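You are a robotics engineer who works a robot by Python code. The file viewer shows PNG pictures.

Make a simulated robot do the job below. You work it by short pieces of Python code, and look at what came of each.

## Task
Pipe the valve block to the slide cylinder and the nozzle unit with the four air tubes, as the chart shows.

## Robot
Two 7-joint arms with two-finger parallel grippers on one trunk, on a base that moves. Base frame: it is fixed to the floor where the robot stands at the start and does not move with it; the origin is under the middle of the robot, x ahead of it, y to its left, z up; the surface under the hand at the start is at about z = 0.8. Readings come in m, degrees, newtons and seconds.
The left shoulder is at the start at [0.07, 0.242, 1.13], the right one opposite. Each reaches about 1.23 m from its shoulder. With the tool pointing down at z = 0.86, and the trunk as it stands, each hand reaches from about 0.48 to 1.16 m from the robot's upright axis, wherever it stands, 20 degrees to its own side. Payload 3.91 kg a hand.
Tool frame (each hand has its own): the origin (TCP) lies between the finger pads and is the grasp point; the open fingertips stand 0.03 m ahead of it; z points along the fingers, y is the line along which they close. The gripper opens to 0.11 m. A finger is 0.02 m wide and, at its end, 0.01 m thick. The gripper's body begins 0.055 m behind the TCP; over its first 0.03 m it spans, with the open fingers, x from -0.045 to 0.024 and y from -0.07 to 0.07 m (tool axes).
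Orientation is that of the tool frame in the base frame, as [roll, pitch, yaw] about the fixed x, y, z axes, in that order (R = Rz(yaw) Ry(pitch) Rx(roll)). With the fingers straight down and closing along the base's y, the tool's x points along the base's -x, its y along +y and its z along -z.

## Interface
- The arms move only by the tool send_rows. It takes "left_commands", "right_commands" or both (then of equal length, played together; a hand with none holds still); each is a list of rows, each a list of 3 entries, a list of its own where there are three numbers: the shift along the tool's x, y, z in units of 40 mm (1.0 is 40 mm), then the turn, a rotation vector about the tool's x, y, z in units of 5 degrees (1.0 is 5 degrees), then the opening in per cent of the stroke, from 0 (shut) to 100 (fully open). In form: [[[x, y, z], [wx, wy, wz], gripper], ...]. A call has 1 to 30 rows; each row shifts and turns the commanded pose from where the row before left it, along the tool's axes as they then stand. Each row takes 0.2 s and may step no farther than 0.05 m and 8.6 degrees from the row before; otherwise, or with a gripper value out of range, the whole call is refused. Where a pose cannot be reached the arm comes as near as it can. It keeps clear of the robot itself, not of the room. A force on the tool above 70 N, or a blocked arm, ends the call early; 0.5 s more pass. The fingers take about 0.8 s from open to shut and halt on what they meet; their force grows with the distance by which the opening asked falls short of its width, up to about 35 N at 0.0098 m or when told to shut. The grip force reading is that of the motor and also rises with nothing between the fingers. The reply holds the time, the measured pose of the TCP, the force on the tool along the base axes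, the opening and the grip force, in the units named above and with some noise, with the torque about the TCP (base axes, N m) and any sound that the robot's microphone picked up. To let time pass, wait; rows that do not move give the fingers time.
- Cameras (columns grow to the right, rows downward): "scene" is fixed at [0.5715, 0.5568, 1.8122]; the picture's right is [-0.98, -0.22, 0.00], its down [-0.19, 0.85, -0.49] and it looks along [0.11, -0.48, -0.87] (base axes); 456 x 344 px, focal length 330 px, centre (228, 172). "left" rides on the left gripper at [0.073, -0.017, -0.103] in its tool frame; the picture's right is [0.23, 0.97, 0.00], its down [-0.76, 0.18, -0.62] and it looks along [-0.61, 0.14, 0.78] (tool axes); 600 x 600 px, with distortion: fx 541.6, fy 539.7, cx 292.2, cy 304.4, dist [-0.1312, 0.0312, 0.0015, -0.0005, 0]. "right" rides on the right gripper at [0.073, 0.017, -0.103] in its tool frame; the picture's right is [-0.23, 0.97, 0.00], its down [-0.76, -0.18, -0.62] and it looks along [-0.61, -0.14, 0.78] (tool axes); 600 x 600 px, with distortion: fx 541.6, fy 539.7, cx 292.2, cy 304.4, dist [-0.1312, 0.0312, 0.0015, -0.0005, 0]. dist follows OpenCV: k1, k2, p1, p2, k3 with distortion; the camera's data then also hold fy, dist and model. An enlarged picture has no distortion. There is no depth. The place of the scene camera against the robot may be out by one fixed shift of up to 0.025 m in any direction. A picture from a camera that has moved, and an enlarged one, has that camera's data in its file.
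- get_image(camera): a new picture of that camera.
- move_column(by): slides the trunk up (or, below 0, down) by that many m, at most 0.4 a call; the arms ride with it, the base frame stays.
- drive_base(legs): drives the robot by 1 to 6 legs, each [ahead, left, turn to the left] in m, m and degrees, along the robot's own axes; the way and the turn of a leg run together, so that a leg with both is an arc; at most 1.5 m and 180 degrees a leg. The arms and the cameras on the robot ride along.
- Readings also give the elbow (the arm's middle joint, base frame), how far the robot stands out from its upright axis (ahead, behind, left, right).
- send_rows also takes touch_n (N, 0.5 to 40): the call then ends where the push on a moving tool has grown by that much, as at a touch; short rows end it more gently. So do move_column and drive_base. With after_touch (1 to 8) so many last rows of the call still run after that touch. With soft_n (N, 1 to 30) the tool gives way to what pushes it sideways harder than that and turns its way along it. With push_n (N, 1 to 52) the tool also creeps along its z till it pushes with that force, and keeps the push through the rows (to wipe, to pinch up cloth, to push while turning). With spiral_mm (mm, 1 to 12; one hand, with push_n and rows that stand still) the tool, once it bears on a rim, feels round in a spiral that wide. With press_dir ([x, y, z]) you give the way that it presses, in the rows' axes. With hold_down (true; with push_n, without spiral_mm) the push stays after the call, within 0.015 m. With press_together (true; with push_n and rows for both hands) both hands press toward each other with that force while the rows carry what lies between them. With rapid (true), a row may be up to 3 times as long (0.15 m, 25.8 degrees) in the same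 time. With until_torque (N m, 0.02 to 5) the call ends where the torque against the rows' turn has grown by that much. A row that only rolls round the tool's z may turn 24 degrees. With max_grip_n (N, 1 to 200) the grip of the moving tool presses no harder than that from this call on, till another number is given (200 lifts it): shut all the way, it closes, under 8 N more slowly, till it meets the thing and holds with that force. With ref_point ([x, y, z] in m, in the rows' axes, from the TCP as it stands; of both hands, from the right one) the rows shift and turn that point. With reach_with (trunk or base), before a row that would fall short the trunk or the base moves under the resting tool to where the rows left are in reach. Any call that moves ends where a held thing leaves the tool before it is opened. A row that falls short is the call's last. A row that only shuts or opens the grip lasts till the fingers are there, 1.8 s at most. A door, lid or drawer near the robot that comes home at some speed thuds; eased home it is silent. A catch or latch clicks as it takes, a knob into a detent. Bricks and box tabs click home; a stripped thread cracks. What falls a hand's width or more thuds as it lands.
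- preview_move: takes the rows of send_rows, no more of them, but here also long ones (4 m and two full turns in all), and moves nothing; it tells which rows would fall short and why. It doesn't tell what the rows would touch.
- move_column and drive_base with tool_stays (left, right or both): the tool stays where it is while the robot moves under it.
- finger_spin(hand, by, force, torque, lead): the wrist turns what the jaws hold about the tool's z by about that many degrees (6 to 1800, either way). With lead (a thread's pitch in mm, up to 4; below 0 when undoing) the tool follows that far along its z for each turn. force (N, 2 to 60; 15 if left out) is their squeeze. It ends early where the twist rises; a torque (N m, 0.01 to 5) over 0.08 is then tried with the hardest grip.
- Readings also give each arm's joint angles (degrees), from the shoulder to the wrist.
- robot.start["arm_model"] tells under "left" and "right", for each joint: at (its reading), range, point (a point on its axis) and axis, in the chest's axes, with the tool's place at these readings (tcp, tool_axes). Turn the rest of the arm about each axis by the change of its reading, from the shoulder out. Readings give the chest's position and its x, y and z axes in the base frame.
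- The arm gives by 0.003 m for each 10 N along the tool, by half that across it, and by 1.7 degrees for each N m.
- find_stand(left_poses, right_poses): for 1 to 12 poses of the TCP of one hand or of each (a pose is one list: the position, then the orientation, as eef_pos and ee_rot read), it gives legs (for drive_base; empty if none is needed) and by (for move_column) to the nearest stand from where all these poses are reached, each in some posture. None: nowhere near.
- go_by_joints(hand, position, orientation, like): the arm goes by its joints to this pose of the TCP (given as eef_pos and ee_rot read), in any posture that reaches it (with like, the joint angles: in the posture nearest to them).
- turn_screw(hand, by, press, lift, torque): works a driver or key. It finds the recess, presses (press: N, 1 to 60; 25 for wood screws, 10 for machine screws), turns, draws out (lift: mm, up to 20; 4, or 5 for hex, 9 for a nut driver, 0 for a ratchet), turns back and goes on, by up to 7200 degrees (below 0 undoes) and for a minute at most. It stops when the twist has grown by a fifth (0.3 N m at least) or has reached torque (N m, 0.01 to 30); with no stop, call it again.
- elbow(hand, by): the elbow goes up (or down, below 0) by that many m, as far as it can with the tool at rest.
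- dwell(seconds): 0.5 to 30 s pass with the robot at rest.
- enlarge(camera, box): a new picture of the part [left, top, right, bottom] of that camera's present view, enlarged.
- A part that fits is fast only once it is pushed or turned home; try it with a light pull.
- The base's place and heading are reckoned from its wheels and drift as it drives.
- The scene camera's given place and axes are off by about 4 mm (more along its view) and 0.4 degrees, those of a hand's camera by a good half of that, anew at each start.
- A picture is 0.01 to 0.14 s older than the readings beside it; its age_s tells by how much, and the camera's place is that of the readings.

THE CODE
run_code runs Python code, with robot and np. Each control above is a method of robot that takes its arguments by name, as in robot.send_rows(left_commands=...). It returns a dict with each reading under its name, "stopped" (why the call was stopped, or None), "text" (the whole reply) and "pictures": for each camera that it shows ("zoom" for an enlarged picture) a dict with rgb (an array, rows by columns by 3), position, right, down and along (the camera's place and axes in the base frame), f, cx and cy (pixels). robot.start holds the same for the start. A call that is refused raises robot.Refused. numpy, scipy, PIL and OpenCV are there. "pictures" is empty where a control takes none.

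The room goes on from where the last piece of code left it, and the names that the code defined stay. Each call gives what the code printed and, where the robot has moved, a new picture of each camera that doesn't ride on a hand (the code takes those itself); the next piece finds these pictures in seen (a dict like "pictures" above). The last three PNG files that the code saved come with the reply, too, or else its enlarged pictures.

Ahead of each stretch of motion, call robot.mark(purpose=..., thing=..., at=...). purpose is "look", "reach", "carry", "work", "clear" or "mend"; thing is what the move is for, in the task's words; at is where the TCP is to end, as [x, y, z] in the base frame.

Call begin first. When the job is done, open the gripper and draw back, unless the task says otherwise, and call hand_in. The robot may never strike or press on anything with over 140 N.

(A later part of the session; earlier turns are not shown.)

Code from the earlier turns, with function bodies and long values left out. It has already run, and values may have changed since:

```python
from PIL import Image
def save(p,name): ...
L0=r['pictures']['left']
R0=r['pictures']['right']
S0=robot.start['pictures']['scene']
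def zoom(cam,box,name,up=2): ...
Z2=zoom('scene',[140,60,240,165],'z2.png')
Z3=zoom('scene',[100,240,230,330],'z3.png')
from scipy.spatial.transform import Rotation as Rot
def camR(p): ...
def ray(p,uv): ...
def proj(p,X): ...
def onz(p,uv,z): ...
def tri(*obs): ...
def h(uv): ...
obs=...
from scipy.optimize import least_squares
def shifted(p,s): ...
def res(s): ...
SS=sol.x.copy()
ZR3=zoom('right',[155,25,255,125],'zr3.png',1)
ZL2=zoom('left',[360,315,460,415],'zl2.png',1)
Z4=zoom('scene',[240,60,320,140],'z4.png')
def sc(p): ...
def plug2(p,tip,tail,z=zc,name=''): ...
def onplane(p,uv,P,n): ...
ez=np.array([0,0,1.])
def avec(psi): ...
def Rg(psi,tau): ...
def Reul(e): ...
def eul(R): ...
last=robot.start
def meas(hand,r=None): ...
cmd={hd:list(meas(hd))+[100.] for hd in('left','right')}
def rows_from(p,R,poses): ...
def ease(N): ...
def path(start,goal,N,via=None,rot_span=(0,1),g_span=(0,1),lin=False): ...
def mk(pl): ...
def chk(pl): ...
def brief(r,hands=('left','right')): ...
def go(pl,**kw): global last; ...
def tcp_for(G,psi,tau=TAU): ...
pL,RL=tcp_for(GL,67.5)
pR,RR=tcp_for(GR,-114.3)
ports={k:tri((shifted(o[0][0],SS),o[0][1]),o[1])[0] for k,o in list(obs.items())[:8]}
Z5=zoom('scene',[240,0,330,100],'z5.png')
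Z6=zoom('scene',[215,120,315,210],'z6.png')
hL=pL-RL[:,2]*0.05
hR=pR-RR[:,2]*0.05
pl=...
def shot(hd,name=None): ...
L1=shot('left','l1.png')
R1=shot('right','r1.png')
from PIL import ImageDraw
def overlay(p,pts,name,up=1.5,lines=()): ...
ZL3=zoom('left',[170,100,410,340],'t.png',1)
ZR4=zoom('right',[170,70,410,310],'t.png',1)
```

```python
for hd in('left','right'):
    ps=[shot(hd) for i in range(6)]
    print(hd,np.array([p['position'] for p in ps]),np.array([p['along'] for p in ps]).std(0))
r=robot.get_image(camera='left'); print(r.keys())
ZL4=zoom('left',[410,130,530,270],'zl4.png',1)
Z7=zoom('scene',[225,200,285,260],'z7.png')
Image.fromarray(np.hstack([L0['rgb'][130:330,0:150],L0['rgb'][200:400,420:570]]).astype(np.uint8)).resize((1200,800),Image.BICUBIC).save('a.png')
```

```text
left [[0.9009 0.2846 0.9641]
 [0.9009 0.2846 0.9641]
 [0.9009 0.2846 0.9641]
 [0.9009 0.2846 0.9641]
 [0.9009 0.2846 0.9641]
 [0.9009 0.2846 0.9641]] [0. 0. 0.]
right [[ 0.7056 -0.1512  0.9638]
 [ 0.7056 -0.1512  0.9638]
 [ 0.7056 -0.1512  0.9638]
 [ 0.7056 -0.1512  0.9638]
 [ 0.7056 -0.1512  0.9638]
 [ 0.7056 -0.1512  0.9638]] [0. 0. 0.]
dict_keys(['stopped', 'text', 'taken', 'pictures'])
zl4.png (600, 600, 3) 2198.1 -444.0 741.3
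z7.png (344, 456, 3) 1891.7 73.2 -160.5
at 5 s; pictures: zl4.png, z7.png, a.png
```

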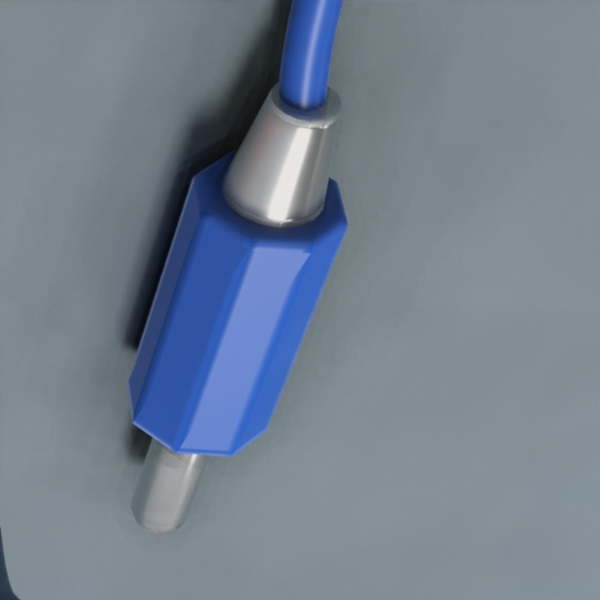

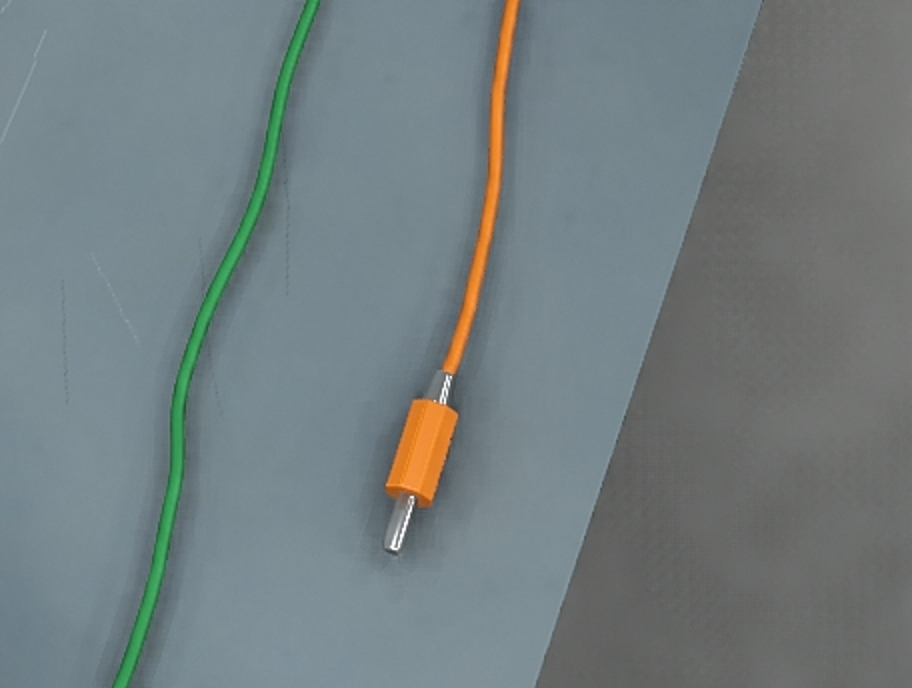

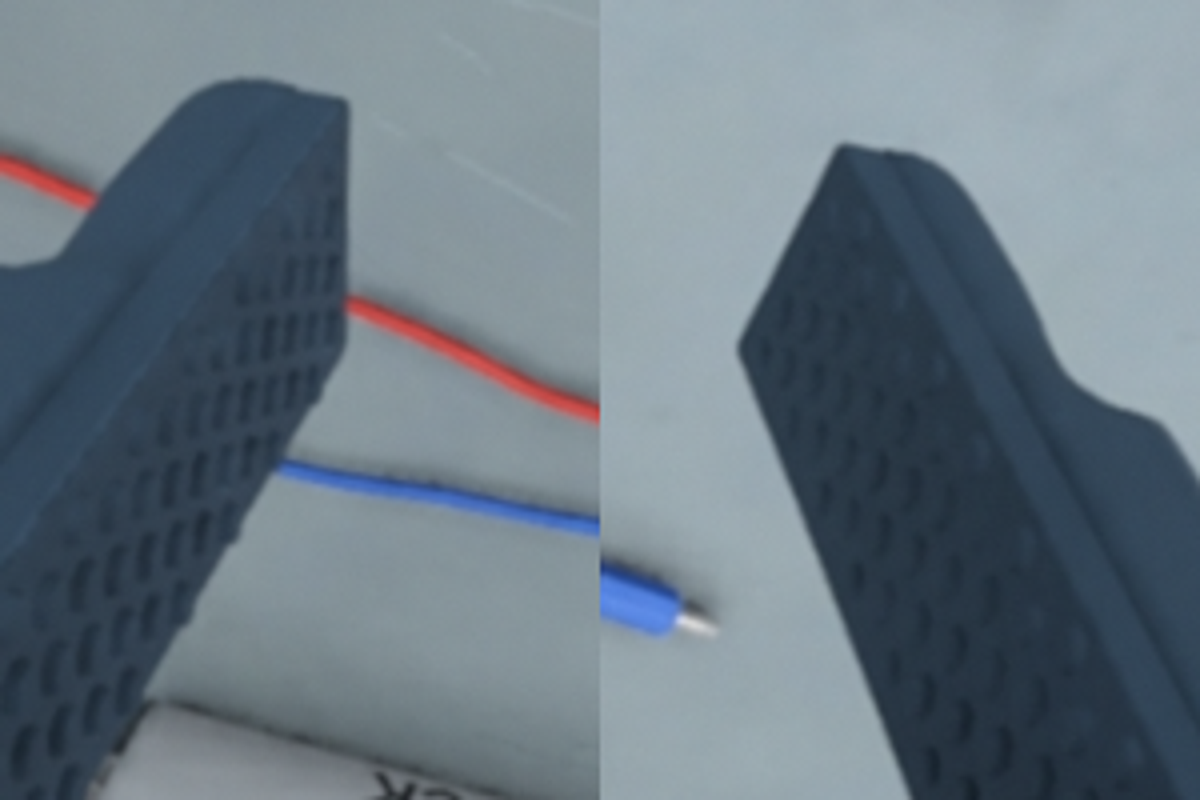

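```python
Image.fromarray(np.hstack([R0['rgb'][180:380,10:160],R0['rgb'][100:300,440:590]]).astype(np.uint8)).resize((1200,800),Image.BICUBIC).save('b.png')
Image.fromarray(np.vstack([np.hstack([L0['rgb'][392:452,82:142],L0['rgb'][446:506,478:538]]),np.hstack([R0['rgb'][429:489,17:77],R0['rgb'][372:432,430:490]])]).astype(np.uint8)*2).resize((960,960),Image.BICUBIC).save('c.png')
```

```text
at 5 s; pictures: b.png, c.png
```

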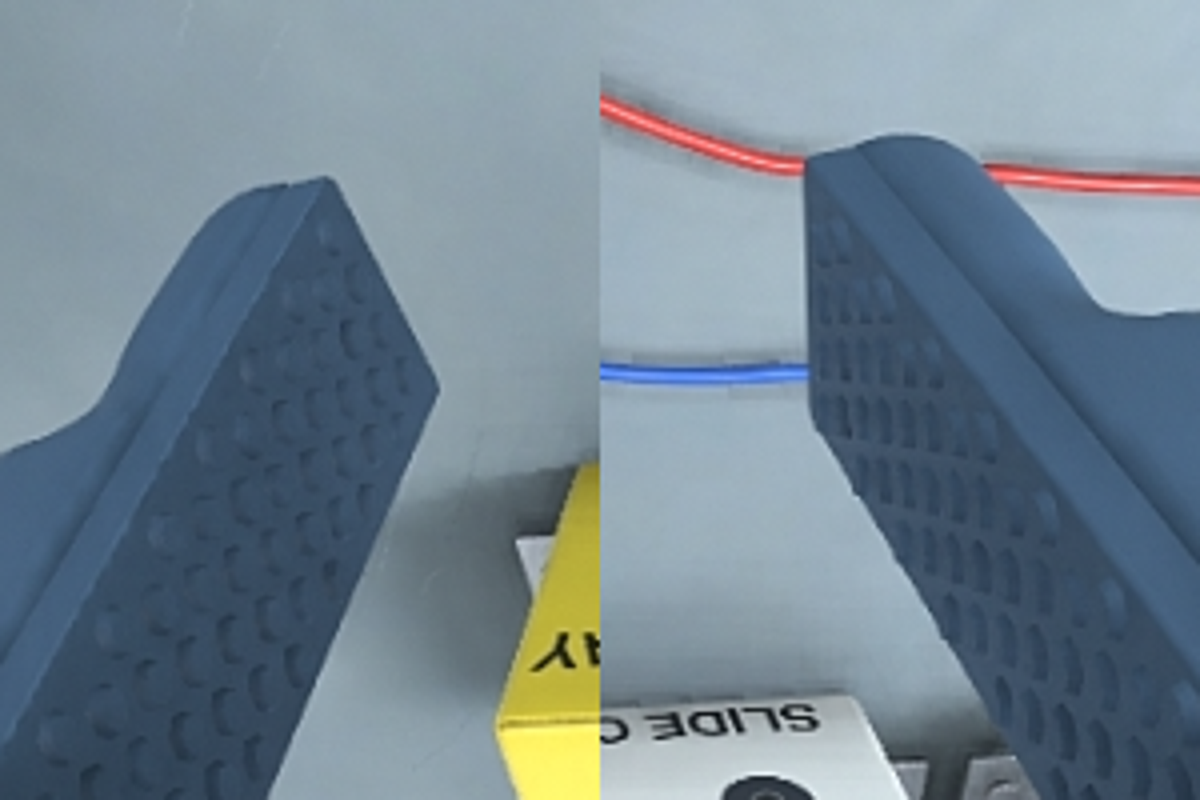

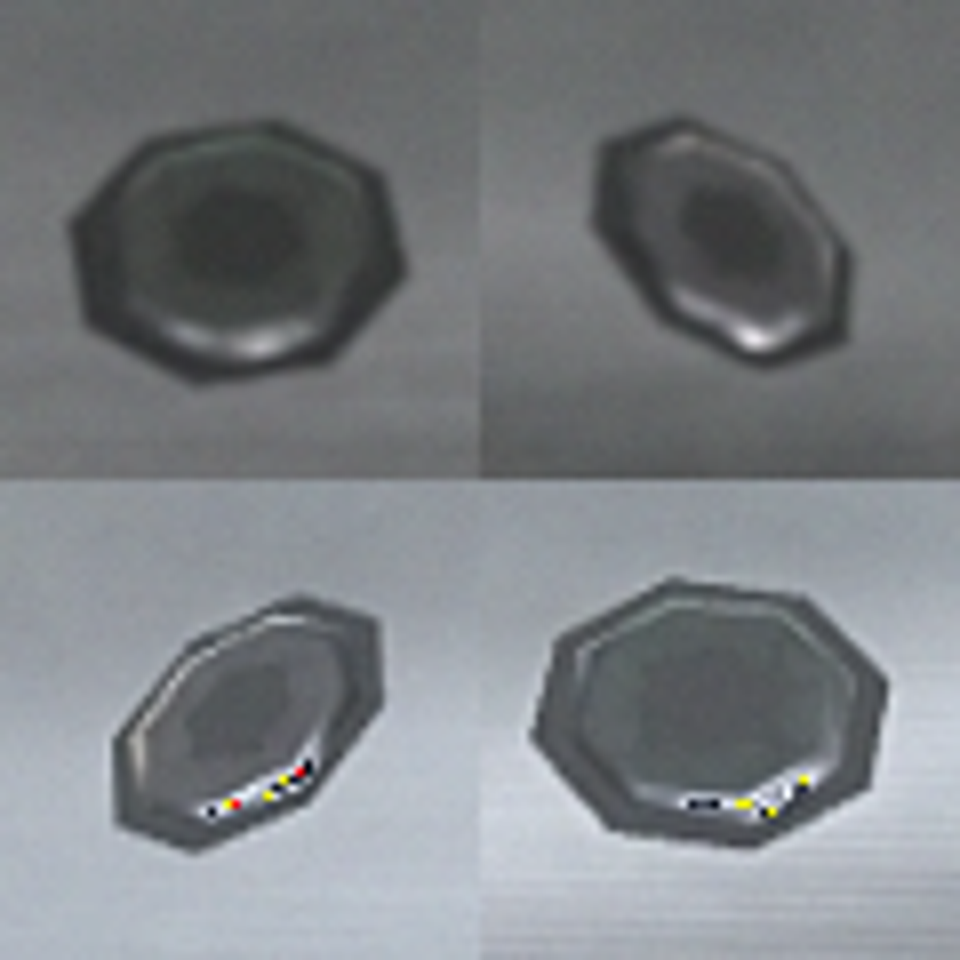

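```python
def up(uv,s,off=(0,0)): return ((uv[0]+.5)/s-.5+off[0],(uv[1]+.5)/s-.5+off[1])
# nominal mounts (camera in tool)
def nominal(hd):
    s=-1 if hd=='left' else 1
    t=np.array([0.073,s*0.017,-0.103]); al=-t/np.linalg.norm(t)
    rt=np.array([-s*0.017,0.073,0]);rt/=np.linalg.norm(rt)
    return t,np.stack([rt,np.cross(al,rt),al],1)
MOUNT={hd:nominal(hd) for hd in('left','right')}
for hd,P,r_ in(('left',L0,robot.start),('left',L1,last),('right',R0,robot.start),('right',R1,last)):
    p,R=meas(hd,r_); print(hd,R.T@(P['position']-p),np.degrees(Rot.from_matrix(MOUNT[hd][1].T@R.T@camR(P)).as_rotvec()))
def toolpose(hd,P):
    t,M=MOUNT[hd]; R=Rot.from_matrix(camR(P)).as_matrix()@M.T; return np.array(P['position'])-R@t,R
CAL={'scene':np.r_[camR(S0).T@SS,0,0,0],'left':np.zeros(6),'right':np.zeros(6)}
def corr(P,cam,c=None):
    c=CAL[cam] if c is None else c
    q=dict(P);R=Rot.from_matrix(camR(P)).as_matrix();q['position']=np.array(P['position'])+R@c[:3];R2=R@Rot.from_rotvec(c[3:]).as_matrix()
    q['right'],q['down'],q['along']=R2.T;return q
# finger corner observations: (hand,pic,w,sx,sy,uv,sigma px)
FO=[('left',L0,.11,1,-1,up((350,99),4,(0,130)),1),('left',L0,.11,-1,-1,up((345,353),4,(0,130)),1.5),
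('left',L0,.11,1,1,up((841-600,141),4,(420,200)),1),('left',L0,.11,-1,1,up((737-600,348),4,(420,200)),1),
('right',R0,.11,1,-1,up((331,173),4,(10,180)),1),('right',R0,.11,-1,-1,up((441,390),4,(10,180)),1),
('right',R0,.11,1,1,up((803-600,157),4,(440,100)),1),('right',R0,.11,-1,1,up((811-600,417),4,(440,100)),1.5),
('left',ZL3,.035,1,-1,up((219,314),1.5),2),('left',ZL3,.035,1,1,up((698,414),1.5),2),('left',ZL3,.035,-1,1,up((625,634),1.5),3),
('right',ZR4,.035,1,-1,up((183,480),1.5),2),('right',ZR4,.035,-1,-1,up((258,694),1.5),3),('right',ZR4,.035,1,1,up((664,375),1.5),2)]
SO=[('left',L0,-1,up((239,251),8,(82,392))),('left',L0,1,up((722-480,243),8,(478,446))),('right',R0,-1,up((249,724-480),8,(17,429))),('right',R0,1,up((710-480,712-480),8,(430,372)))]
W={}
def add(k,cam,P,uv,s): W.setdefault(k,[]).append((cam,P,uv,s))
for k in ports:
    (a,ua),(b,ub)=obs[k]; add(k,'scene',a,ua,0.8); add(k,'left' if k[0]=='p' and k!='pur' else 'right',b,ub,1.5)
add('redLtail','left',ZL3,up((489,82),1.5),3);add('redLtail','left',ZL2,(68,374),3);add('redLtail','scene',Z3,h((178,244)),1)
add('blueLtail','left',ZL4,(305,103),4);add('blueLtail','left',ZL2,(283,165),3);add('blueLtail','scene',Z3,h((291,321)),1)
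add('redRtail','right',ZR4,up((396,57),1.5),3);add('redRtail','right',ZR3,(492,334),3);add('redRtail','scene',Z4,h((226,550)),1.2)
add('redLtip','left',ZL3,up((386,470),1.5),5);add('redLtip','left',ZL2,(273,482),4);add('redLtip','scene',Z3,h((92,343)),1)
add('blueLtip','left',ZL4,(157,513),7);add('blueLtip','left',ZL2,(528,254),4);add('blueLtip','scene',Z3,h((225,439)),1)
add('redRtip','right',ZR4,up((518,484),1.5),5);add('redRtip','right',ZR3,(123,262),3);add('redRtip','scene',Z4,h((290,484)),1.5)
add('greenL','left',L0,(521,178),1);add('greenL','scene',Z3,h((732,497)),1)
add('blueR','right',R0,(215,205),1);add('blueR','scene',Z2,h((714,320)),1)
FLAT=['redLtail','blueLtail','redRtail','redLtip','blueLtip','redRtip','greenL','blueR']
PORTS=['p1','p2','p3','p4','ext','ret','pur','spr']
def BA(verbose=True):
    keys=list(W); X0=[tri(*[(corr(P,c),uv) for c,P,uv,s in W[k]])[0] for k in keys]
    x0=np.r_[CAL['scene'],CAL['left'],CAL['right'],0.01,0.0008,0.03,0.024,0.02,-0.06,0.809,0.848,np.ravel(X0)]
    def f(x):
        C={'scene':x[:6],'left':x[6:12],'right':x[12:18]};fx,ins,fz,sx,sy,sz,zf,zp=x[18:26];X=x[26:].reshape(-1,3);o=[]
        cache={}
        def cp(P,c):
            if id(P) not in cache: cache[id(P)]=corr(P,c,C[c])
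            return cache[id(P)]
        for hd,P,w,a,b,uv,s in FO:
            p,R=toolpose(hd,P);o+=list((proj(cp(P,hd),p+R@np.array([a*fx,b*(w/2+ins),fz]))-uv)/s)
        for hd,P,b,uv in SO:
            p,R=toolpose(hd,P);o+=list((proj(cp(P,hd),p+R@np.array([sx,b*sy,sz]))-uv)/1.5)
        for k,Xk in zip(keys,X):
            for c,P,uv,s in W[k]: o+=list((proj(cp(P,c),Xk)-uv)/s)
            if k in FLAT: o.append((Xk[2]-zf)/0.0004)
            if k in PORTS: o.append((Xk[2]-zp)/0.001)
        o+=list(C['scene'][:3]/0.015)+list(C['scene'][3:]/np.radians(0.4))
        for hd in('left','right'): o+=list(C[hd][:3]/0.002)+list(C[hd][3:]/np.radians(0.25))
        o+=[(fx-0.01)/0.001,(ins-0.0008)/0.001,(fz-0.03)/0.0007,(sx-0.024)/0.003]
        return np.array(o)
    s=least_squares(f,x0,x_scale=0.001);x=s.x;sd=np.sqrt(np.diag(np.linalg.inv(s.jac.T@s.jac)))
    CAL.update({'scene':x[:6],'left':x[6:12],'right':x[12:18]})
    if verbose:
        print('rms',np.sqrt(np.mean(s.fun**2)),'max',np.abs(s.fun).max())
        for c in CAL: print(c,CAL[c][:3]*1000,np.degrees(CAL[c][3:]))
        print('finger,screw,zflat,zport',x[18:26],sd[18:26])
    PT={k:X for k,X in zip(keys,x[26:].reshape(-1,3))}
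    if verbose:
        for i,k in enumerate(keys): print(k,PT[k],sd[26+3*i:29+3*i]*1000)
    return PT
PT=BA()
```

```text
left [ 0.0738 -0.019  -0.1014] [-2.5286 -0.0026 -0.1428]
left [ 0.0739 -0.0171 -0.1026] [-2.4972  0.0497  0.0546]
right [ 0.0731  0.0159 -0.1031] [-2.5772 -0.101   0.0822]
right [ 0.0738  0.0175 -0.1032] [-2.5791 -0.0692  0.006 ]
rms 0.9914812659603688 max 4.364391960134528
scene [-11.8335  -7.3506  13.5781] [ 0.3944  0.3957 -0.1671]
left [ 1.1812  4.6971 -2.9691] [-0.1404  0.2859  0.3923]
right [0.6612 8.7288 0.2711] [ 0.3068  0.0679 -0.0757]
finger,screw,zflat,zport [ 0.0098  0.0013  0.0304  0.0221  0.0242 -0.068   0.8173  0.8517] [0.0001 0.0001 0.0006 0.0007 0.0003 0.0009 0.0012 0.0016]
p1 [0.9335 0.2365 0.8522] [1.0119 0.7906 1.716 ]
p2 [0.9247 0.1794 0.8522] [1.0347 0.7608 1.7379]
p3 [0.9168 0.1224 0.852 ] [1.0572 0.7666 1.7594]
p4 [0.9082 0.0656 0.8521] [1.0764 0.8109 1.7794]
ext [ 0.8908 -0.058   0.8508] [1.0076 0.7582 1.7201]
ret [ 0.8789 -0.1369  0.8511] [1.0366 0.8029 1.7263]
pur [ 0.8597 -0.2644  0.8517] [1.0926 1.0317 1.7701]
spr [ 0.8476 -0.343   0.8519] [1.1264 1.2854 1.8089]
redLtail [0.9226 0.3855 0.8174] [0.4014 0.8274 1.3167]
blueLtail [0.8662 0.4055 0.8171] [0.4081 0.818  1.228 ]
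redRtail [ 0.6523 -0.2291  0.8178] [0.4676 0.5753 1.2724]
redLtip [0.9417 0.4315 0.8174] [0.6203 1.0339 1.2966]
blueLtip [0.876  0.4546 0.8172] [0.5477 1.0427 1.258 ]
redRtip [ 0.6324 -0.2756  0.8172] [0.5962 0.762  1.2759]
greenL [0.671  0.432  0.8173] [0.8321 1.0694 1.2951]
blueR [ 0.7552 -0.281   0.8174] [0.9285 1.0905 1.302 ]
at 5 s; pictures: none, as the robot has not moved
```

```python
for hd in('left','right'):
    t,M=nominal(hd); s=-1 if hd=='left' else 1
    MOUNT[hd]=(np.array([0.0734,s*0.0171,-0.1028]),M@Rot.from_rotvec([np.radians(-2.55),0,0]).as_matrix())
    print(MOUNT[hd])
PT=BA()
for hd,P in(('left',L1),('right',R1)): 
    p,R=toolpose(hd,P);print(p,eul(R))
```

```text
(array([ 0.0734, -0.0171, -0.1028]), array([[ 0.2268, -0.7612, -0.6075],
       [ 0.9739,  0.1773,  0.1415],
       [ 0.    , -0.6238,  0.7816]]))
(array([ 0.0734,  0.0171, -0.1028]), array([[-0.2268, -0.7612, -0.6075],
       [ 0.9739, -0.1773, -0.1415],
       [ 0.    , -0.6238,  0.7816]]))
rms 0.4862879077356778 max 2.318532169309966
scene [ 3.7044 -9.5126 15.2033] [ 0.0794 -0.2903 -0.038 ]
left [ 1.2781 -1.5764 -1.7926] [-0.0585  0.2464  0.1206]
right [0.8654 1.921  1.1184] [ 0.1017 -0.0424  0.0037]
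finger,screw,zflat,zport [ 0.0098  0.0008  0.0301  0.0235  0.0252 -0.0639  0.8057  0.8439] [0.0001 0.0001 0.0006 0.0007 0.0003 0.0008 0.0013 0.0017]
p1 [0.933  0.2362 0.8438] [1.0354 0.7988 1.7679]
p2 [0.9242 0.1786 0.844 ] [1.0586 0.7675 1.7894]
p3 [0.9164 0.121  0.8439] [1.0813 0.7727 1.8103]
p4 [0.9077 0.0638 0.844 ] [1.1003 0.8174 1.8296]
ext [ 0.8901 -0.0575  0.8439] [1.0301 0.7615 1.7618]
ret [ 0.8783 -0.1369  0.8439] [1.0601 0.8088 1.7703]
pur [ 0.8593 -0.2654  0.8438] [1.1169 1.0461 1.8161]
spr [ 0.8473 -0.3449  0.8437] [1.1505 1.3059 1.8552]
redLtail [0.9235 0.3865 0.8056] [0.4123 0.8429 1.3767]
blueLtail [0.8653 0.4066 0.8056] [0.4218 0.8328 1.2886]
redRtail [ 0.6515 -0.2301  0.8059] [0.4886 0.5844 1.3328]
redLtip [0.9428 0.4335 0.8057] [0.6356 1.0523 1.3569]
blueLtip [0.8754 0.4567 0.8057] [0.563  1.0612 1.3189]
redRtip [ 0.6307 -0.2773  0.8056] [0.6182 0.777  1.3364]
greenL [0.6678 0.4331 0.8057] [0.848  1.0871 1.3537]
blueR [ 0.7553 -0.2832  0.8057] [0.9464 1.1101 1.3608]
[0.9228 0.381  0.8836] [-179.8624   14.9322 -112.6139]
[ 0.6492 -0.2328  0.8837] [-179.8559   15.1168   65.4517]
at 5 s; pictures: none, as the robot has not moved
```

```python
def sync(hd):
    P=shot(hd); p,R=toolpose(hd,P); cmd[hd][0]=p; cmd[hd][1]=R; return P
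GZ=0.027; ZAX=0.8066
def grasp_from(tip,tail):
    d=np.array(tip)-np.array(tail); psi=np.degrees(np.arctan2(d[1],d[0]))
    G=np.array(tail)+avec(psi)*0.0205; G[2]=ZAX
    return G,psi
sync('left');sync('right')
GL,psL=grasp_from(PT['redLtip'],PT['redLtail']);GR,psR=grasp_from(PT['redRtip'],PT['redRtail'])
print(GL,psL,GR,psR)
pL,RL=tcp_for(GL,psL);pR,RR=tcp_for(GR,psR)
robot.mark(purpose='reach',thing='red air tube plugs',at=[float(v) for v in pL])
pl={'left':path(cmd['left'],(pL,RL,28),10,rot_span=(0,.6)),'right':path(cmd['right'],(pR,RR,28),10,rot_span=(0,.6))}
r=go(pl,touch_n=3)
L2=shot('left','l.png');R2=shot('right','r.png')
for hd,P,t in(('left',L2,pL),('right',R2,pR)): print(toolpose(hd,P)[0],t)
```

```text
[0.9313 0.4055 0.8066] 67.66072291842814 [ 0.6432 -0.2488  0.8066] -113.75554682007973
t 7.4 stopped: None
  left [0.9265, 0.3994, 0.8337] [179.7, 14.8, -112.3] F [-0.2, -0.4, -0.5] T [0.01, -0.01, -0.02] w 0.0311 gf 0.0 q [81.1, 46.0, -87.7, 80.4, -110.2, 87.9, -76.7]
  right [0.6454, -0.2433, 0.8337] [179.8, 14.9, 66.2] F [0.2, 0.1, -0.7] T [0.0, 0.04, 0.03] w 0.0311 gf 0.1 q [82.9, 51.5, -94.4, 118.7, -99.1, 98.1, 1.7]
  > left joints allow a turn about the tool's z of: [90.0, -270.0]
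  > right joints allow a turn about the tool's z of: [170.0, -170.0]
[0.9272 0.3995 0.8324] [0.9286 0.399  0.8327]
[ 0.6455 -0.243   0.8338] [ 0.646  -0.2424  0.8327]
at 7 s; pictures: scene, l.png, r.png
```

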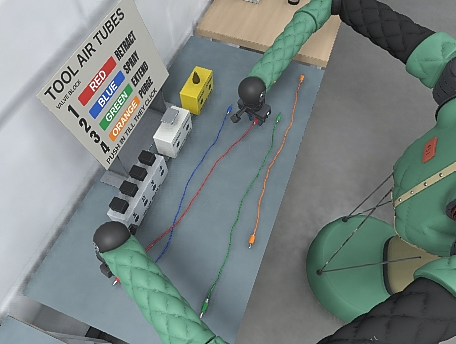

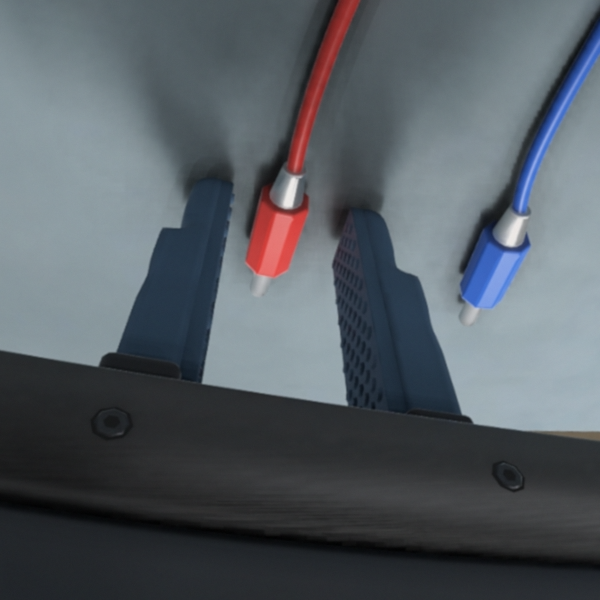

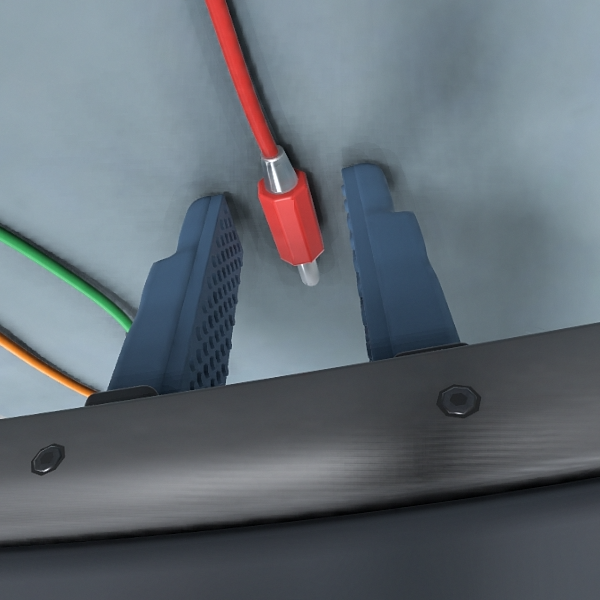

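```python
BOX={'left':[190,140,370,320],'right':[205,125,385,305]}
ZL5=zoom('left',BOX['left'],'t.png',1); ZR5=zoom('right',BOX['right'],'t.png',1)
def plug_lines(tail,a,Ltot=0.051):
    a=np.array(a,float);a/=np.linalg.norm(a);y=np.cross(ez,a);y/=np.linalg.norm(y);u=np.cross(a,y)
    L=[];Rv=0.0069/np.cos(np.pi/8)
    ring=lambda s,r,N=8,ph=np.pi/8:[tail+a*s+r*(np.cos(ph+2*np.pi*k/N)*y+np.sin(ph+2*np.pi*k/N)*u) for k in range(N)]
    A=ring(0.010,Rv);B=ring(0.035,Rv)
    for k in(0,1,2,3): L.append((A[k],B[k]))
    for k in(7,0,1,2,3): L+=[(A[k],A[(k+1)%8]),(B[k],B[(k+1)%8])]
    for s,r_ in((0,0.0033),(Ltot-0.001,0.003)):
        C=ring(s,r_,16); L+=[(C[k],C[(k+1)%16]) for k in range(16)]
    return L
overlay(corr(ZL5,'left'),[PT['redLtail'],PT['redLtip']],'l.png',lines=plug_lines(PT['redLtail'],PT['redLtip']-PT['redLtail']))
overlay(corr(ZR5,'right'),[PT['redRtail'],PT['redRtip']],'r.png',lines=plug_lines(PT['redRtail'],PT['redRtip']-PT['redRtail']))
import os; os.remove('t.png')
```

```text
t.png (600, 600, 3) 1769.2 340.7 548.8
t.png (600, 600, 3) 1762.3 290.4 597.8
at 7 s; pictures: l.png, r.png
```

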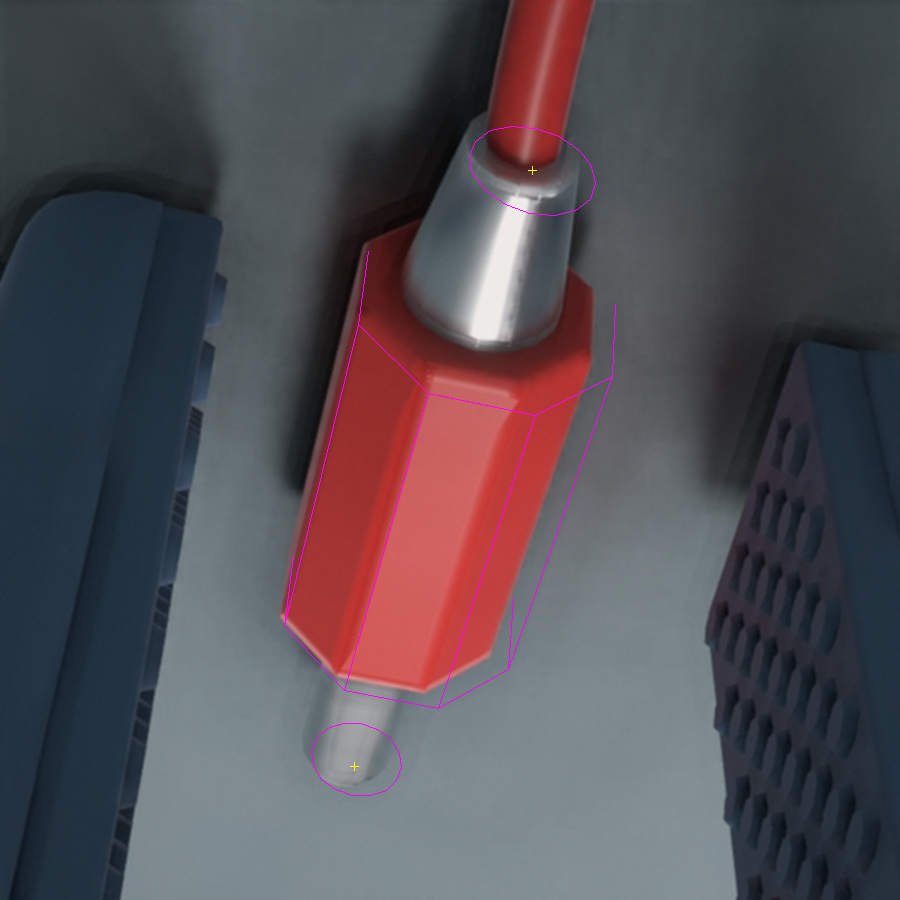

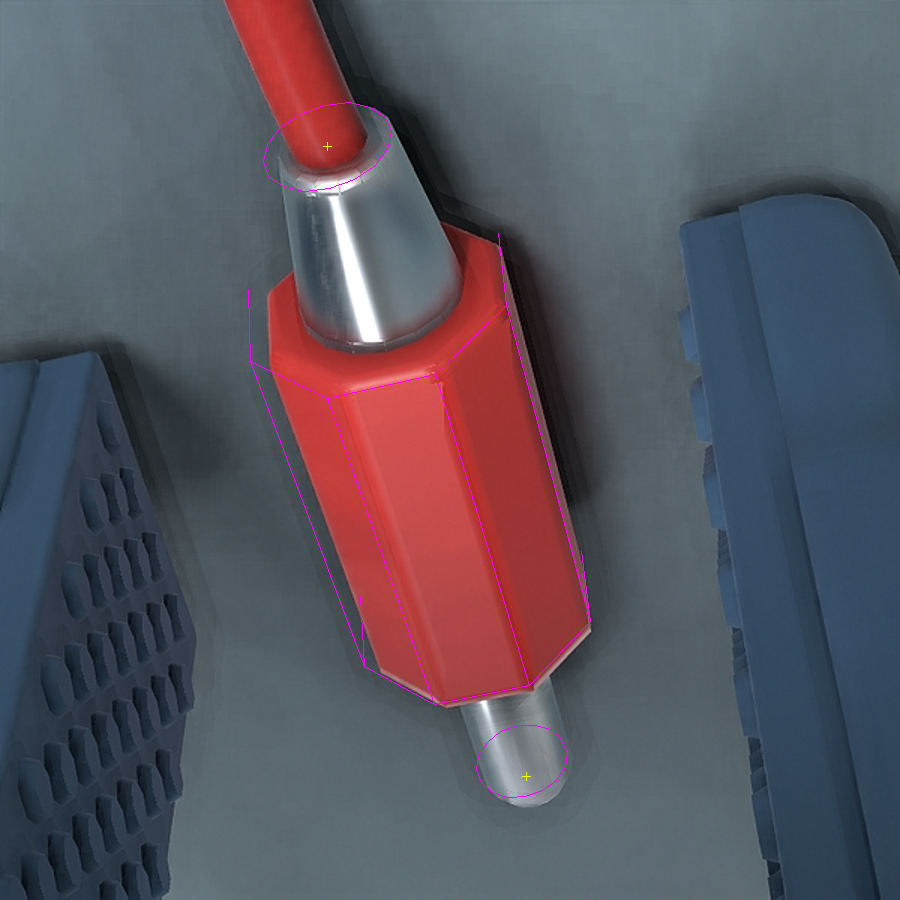

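```python
robot.mark(purpose='reach',thing='red air tube plugs',at=[float(v) for v in pL])
pl={hd:[(cmd[hd][0],cmd[hd][1],0)]*2 for hd in('left','right')}
r=go(pl)
ZL6=zoom('left',BOX['left'],'l.png',1); ZR6=zoom('right',BOX['right'],'r.png',1)
overlay(corr(ZL6,'left'),[PT['redLtail'],PT['redLtip']],'l.png',lines=plug_lines(PT['redLtail'],PT['redLtip']-PT['redLtail']))
overlay(corr(ZR6,'right'),[PT['redRtail'],PT['redRtip']],'r.png',lines=plug_lines(PT['redRtail'],PT['redRtip']-PT['redRtail']))
for hd,P,t in(('left',ZL6,pL),('right',ZR6,pR)): print(toolpose(hd,P)[0],t)
```

```text
t 8.4 stopped: None
  left [0.9263, 0.3994, 0.8341] [-179.9, 15.1, -112.0] F [-0.8, 0.2, 1.2] T [0.02, -0.01, 0.0] w 0.0117 gf 35.4 q [81.1, 46.1, -87.7, 80.6, -110.5, 87.7, -76.4]
  right [0.6453, -0.2433, 0.8334] [179.8, 14.9, 66.2] F [-0.1, -0.7, -1.4] T [0.01, 0.01, 0.0] w 0.0117 gf 35.4 q [82.9, 51.5, -94.4, 118.6, -99.1, 98.1, 1.6]
  > left joints allow a turn about the tool's z of: [90.0, -270.0]
  > right joints allow a turn about the tool's z of: [170.0, -170.0]
l.png (600, 600, 3) 1769.2 340.7 548.8
r.png (600, 600, 3) 1762.3 290.4 597.8
[0.9269 0.4007 0.8326] [0.9286 0.399  0.8327]
[ 0.6453 -0.2429  0.8336] [ 0.646  -0.2424  0.8327]
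at 8 s; pictures: scene, l.png, r.png
```

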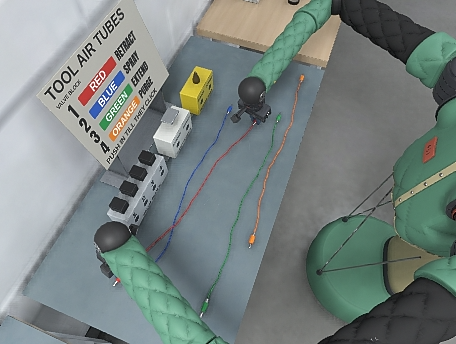

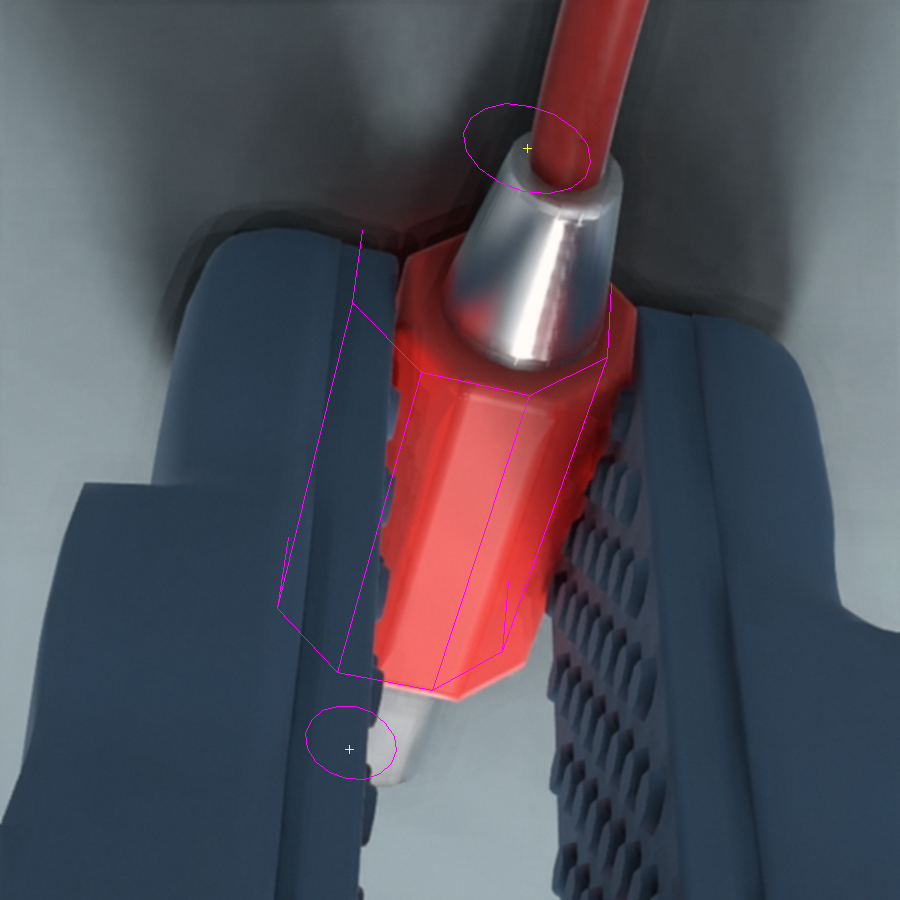

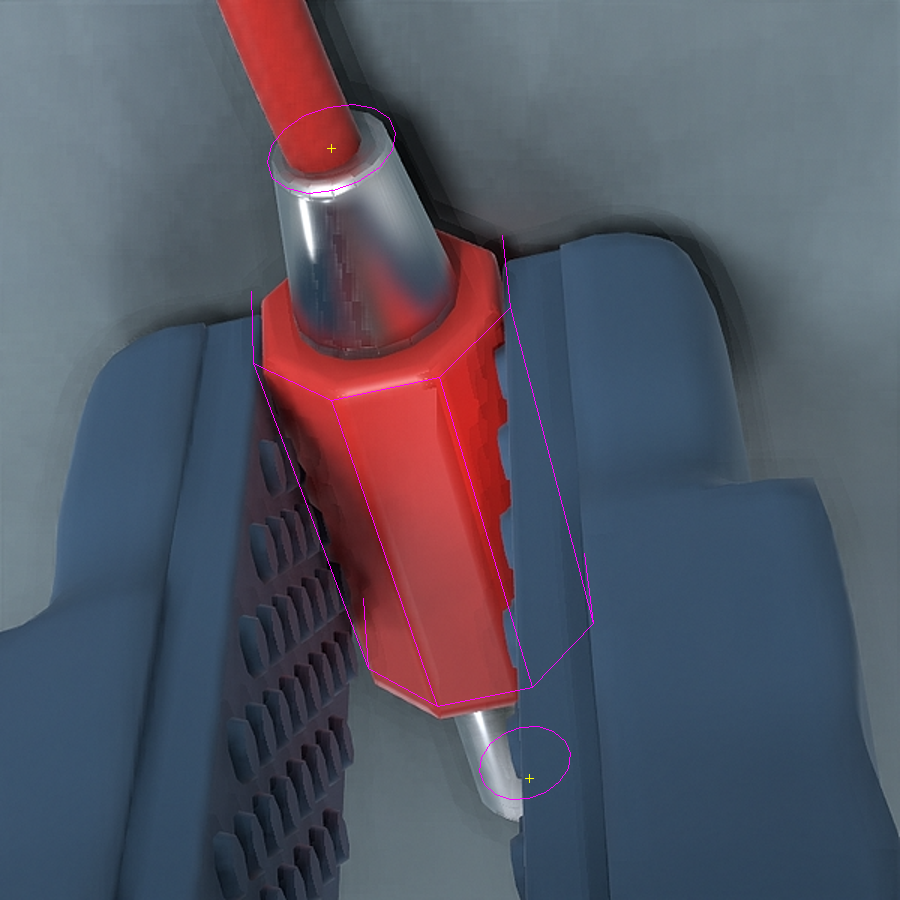

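```python
PSI=-8.45; n=avec(PSI); tl=np.cross(ez,n)
def est(hd,P=None):
    P=P or shot(hd); p1,R1_=toolpose(hd,P); p2,R2_=meas(hd)
    return (p1+p2)/2,Rot.from_matrix([R1_,R2_]).mean().as_matrix()
cmd['left'][0]=np.array([0.9268,0.3998,0.8333]);cmd['right'][0]=np.array([0.6454,-0.2431,0.8336])
def portG(k,gap): 
    X=PT[k].copy(); X[2]=0.8447; return X-n*(0.0305+gap)
aL,AL=tcp_for(portG('p1',0.016),PSI);aR,AR=tcp_for(portG('ret',0.016),PSI)
robot.mark(purpose='carry',thing='red air tube to valve port 1 and RETRACT',at=[float(v) for v in aL])
sL,sR=cmd['left'][0],cmd['right'][0]
pl={'left':path(cmd['left'],(aL,AL,0),20,via=[sL+[-0.01,-0.01,0.07],aL-n*0.07+[0,0.03,0.02]],rot_span=(0.08,0.92)),
    'right':path(cmd['right'],(aR,AR,0),20,via=[sR+[0.01,0.01,0.08],aR-n*0.08+[0,0,0.02]],rot_span=(0.05,0.95))}
chk(pl)
r=go(pl)
L3=shot('left','l.png');R3=shot('right','r.png')
for hd,P,t in(('left',L3,aL),('right',R3,aR)): print(toolpose(hd,P)[0],t)
```

```text
left_commands 20 max step 0.0131 max turn 5.65
right_commands 20 max step 0.0155 max turn 7.3
t 12.9 stopped: None
  left [0.8797, 0.2442, 0.8706] [179.9, 15.0, 171.7] F [0.1, -0.3, 0.3] T [-0.02, -0.01, -0.03] w 0.0117 gf 35.1 q [83.4, 46.1, -88.1, 95.9, -105.5, 76.3, -137.0]
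  right [0.8239, -0.1272, 0.8693] [179.9, 15.4, 171.6] F [-0.2, -0.6, 0.0] T [-0.02, -0.02, -0.01] w 0.0119 gf 34.8 q [89.2, 38.7, -96.6, 102.9, -107.7, 78.5, -104.7]
  > left joints allow a turn about the tool's z of: [30.0, -340.0]
  > right joints allow a turn about the tool's z of: [300.0, -70.0]
[0.8802 0.2454 0.8697] [0.8801 0.2441 0.8708]
[ 0.8242 -0.1275  0.8705] [ 0.8254 -0.129   0.8708]
at 13 s; pictures: scene, l.png, r.png
```

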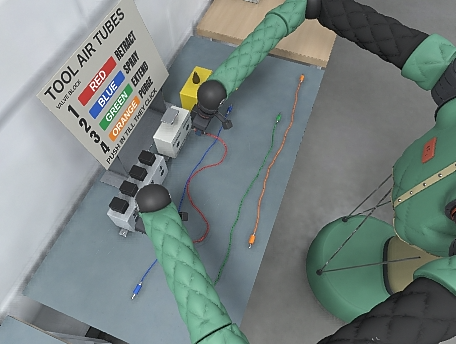

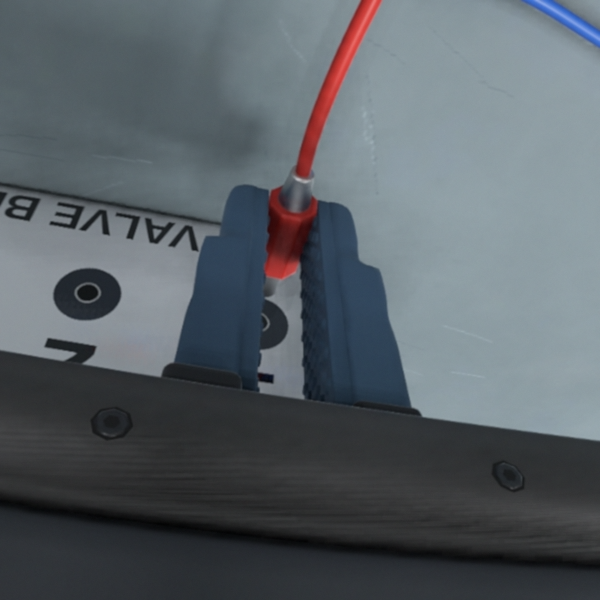

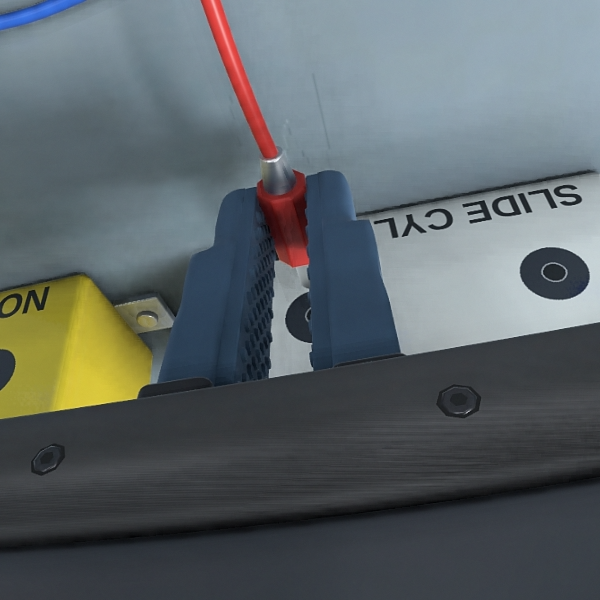

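```python
def circ(X,r,N=24):
    C=[X+r*(np.cos(2*np.pi*k/N)*tl+np.sin(2*np.pi*k/N)*ez) for k in range(N)]; return [(C[k],C[(k+1)%N]) for k in range(N)]
def zoomq(cam,box): return robot.enlarge(camera=cam,box=box)['pictures']['zoom']
ZL7=zoomq('left',[40,130,340,430]); ZR7=zoomq('right',[260,100,600,440])
for hd,Z,ks in(('left',ZL7,('p1','p2')),('right',ZR7,('ret','ext'))):
    p,R=toolpose(hd,Z);G=p+R[:,2]*GZ;a=R@np.array([-np.cos(np.radians(15)),0,np.sin(np.radians(15))])
    overlay(corr(Z,hd),[PT[k] for k in ks]+[G+a*0.0305,G-a*0.0205,G+a*0.0465],hd[0]+'.png',up=1.7,lines=sum([circ(PT[k],0.009) for k in ks],[]))
Z8=zoom('scene',[100,170,170,240],'z.png')
```

```text
z.png (344, 456, 3) 1621.5 685.0 9.8
at 13 s; pictures: l.png, r.png, z.png
```

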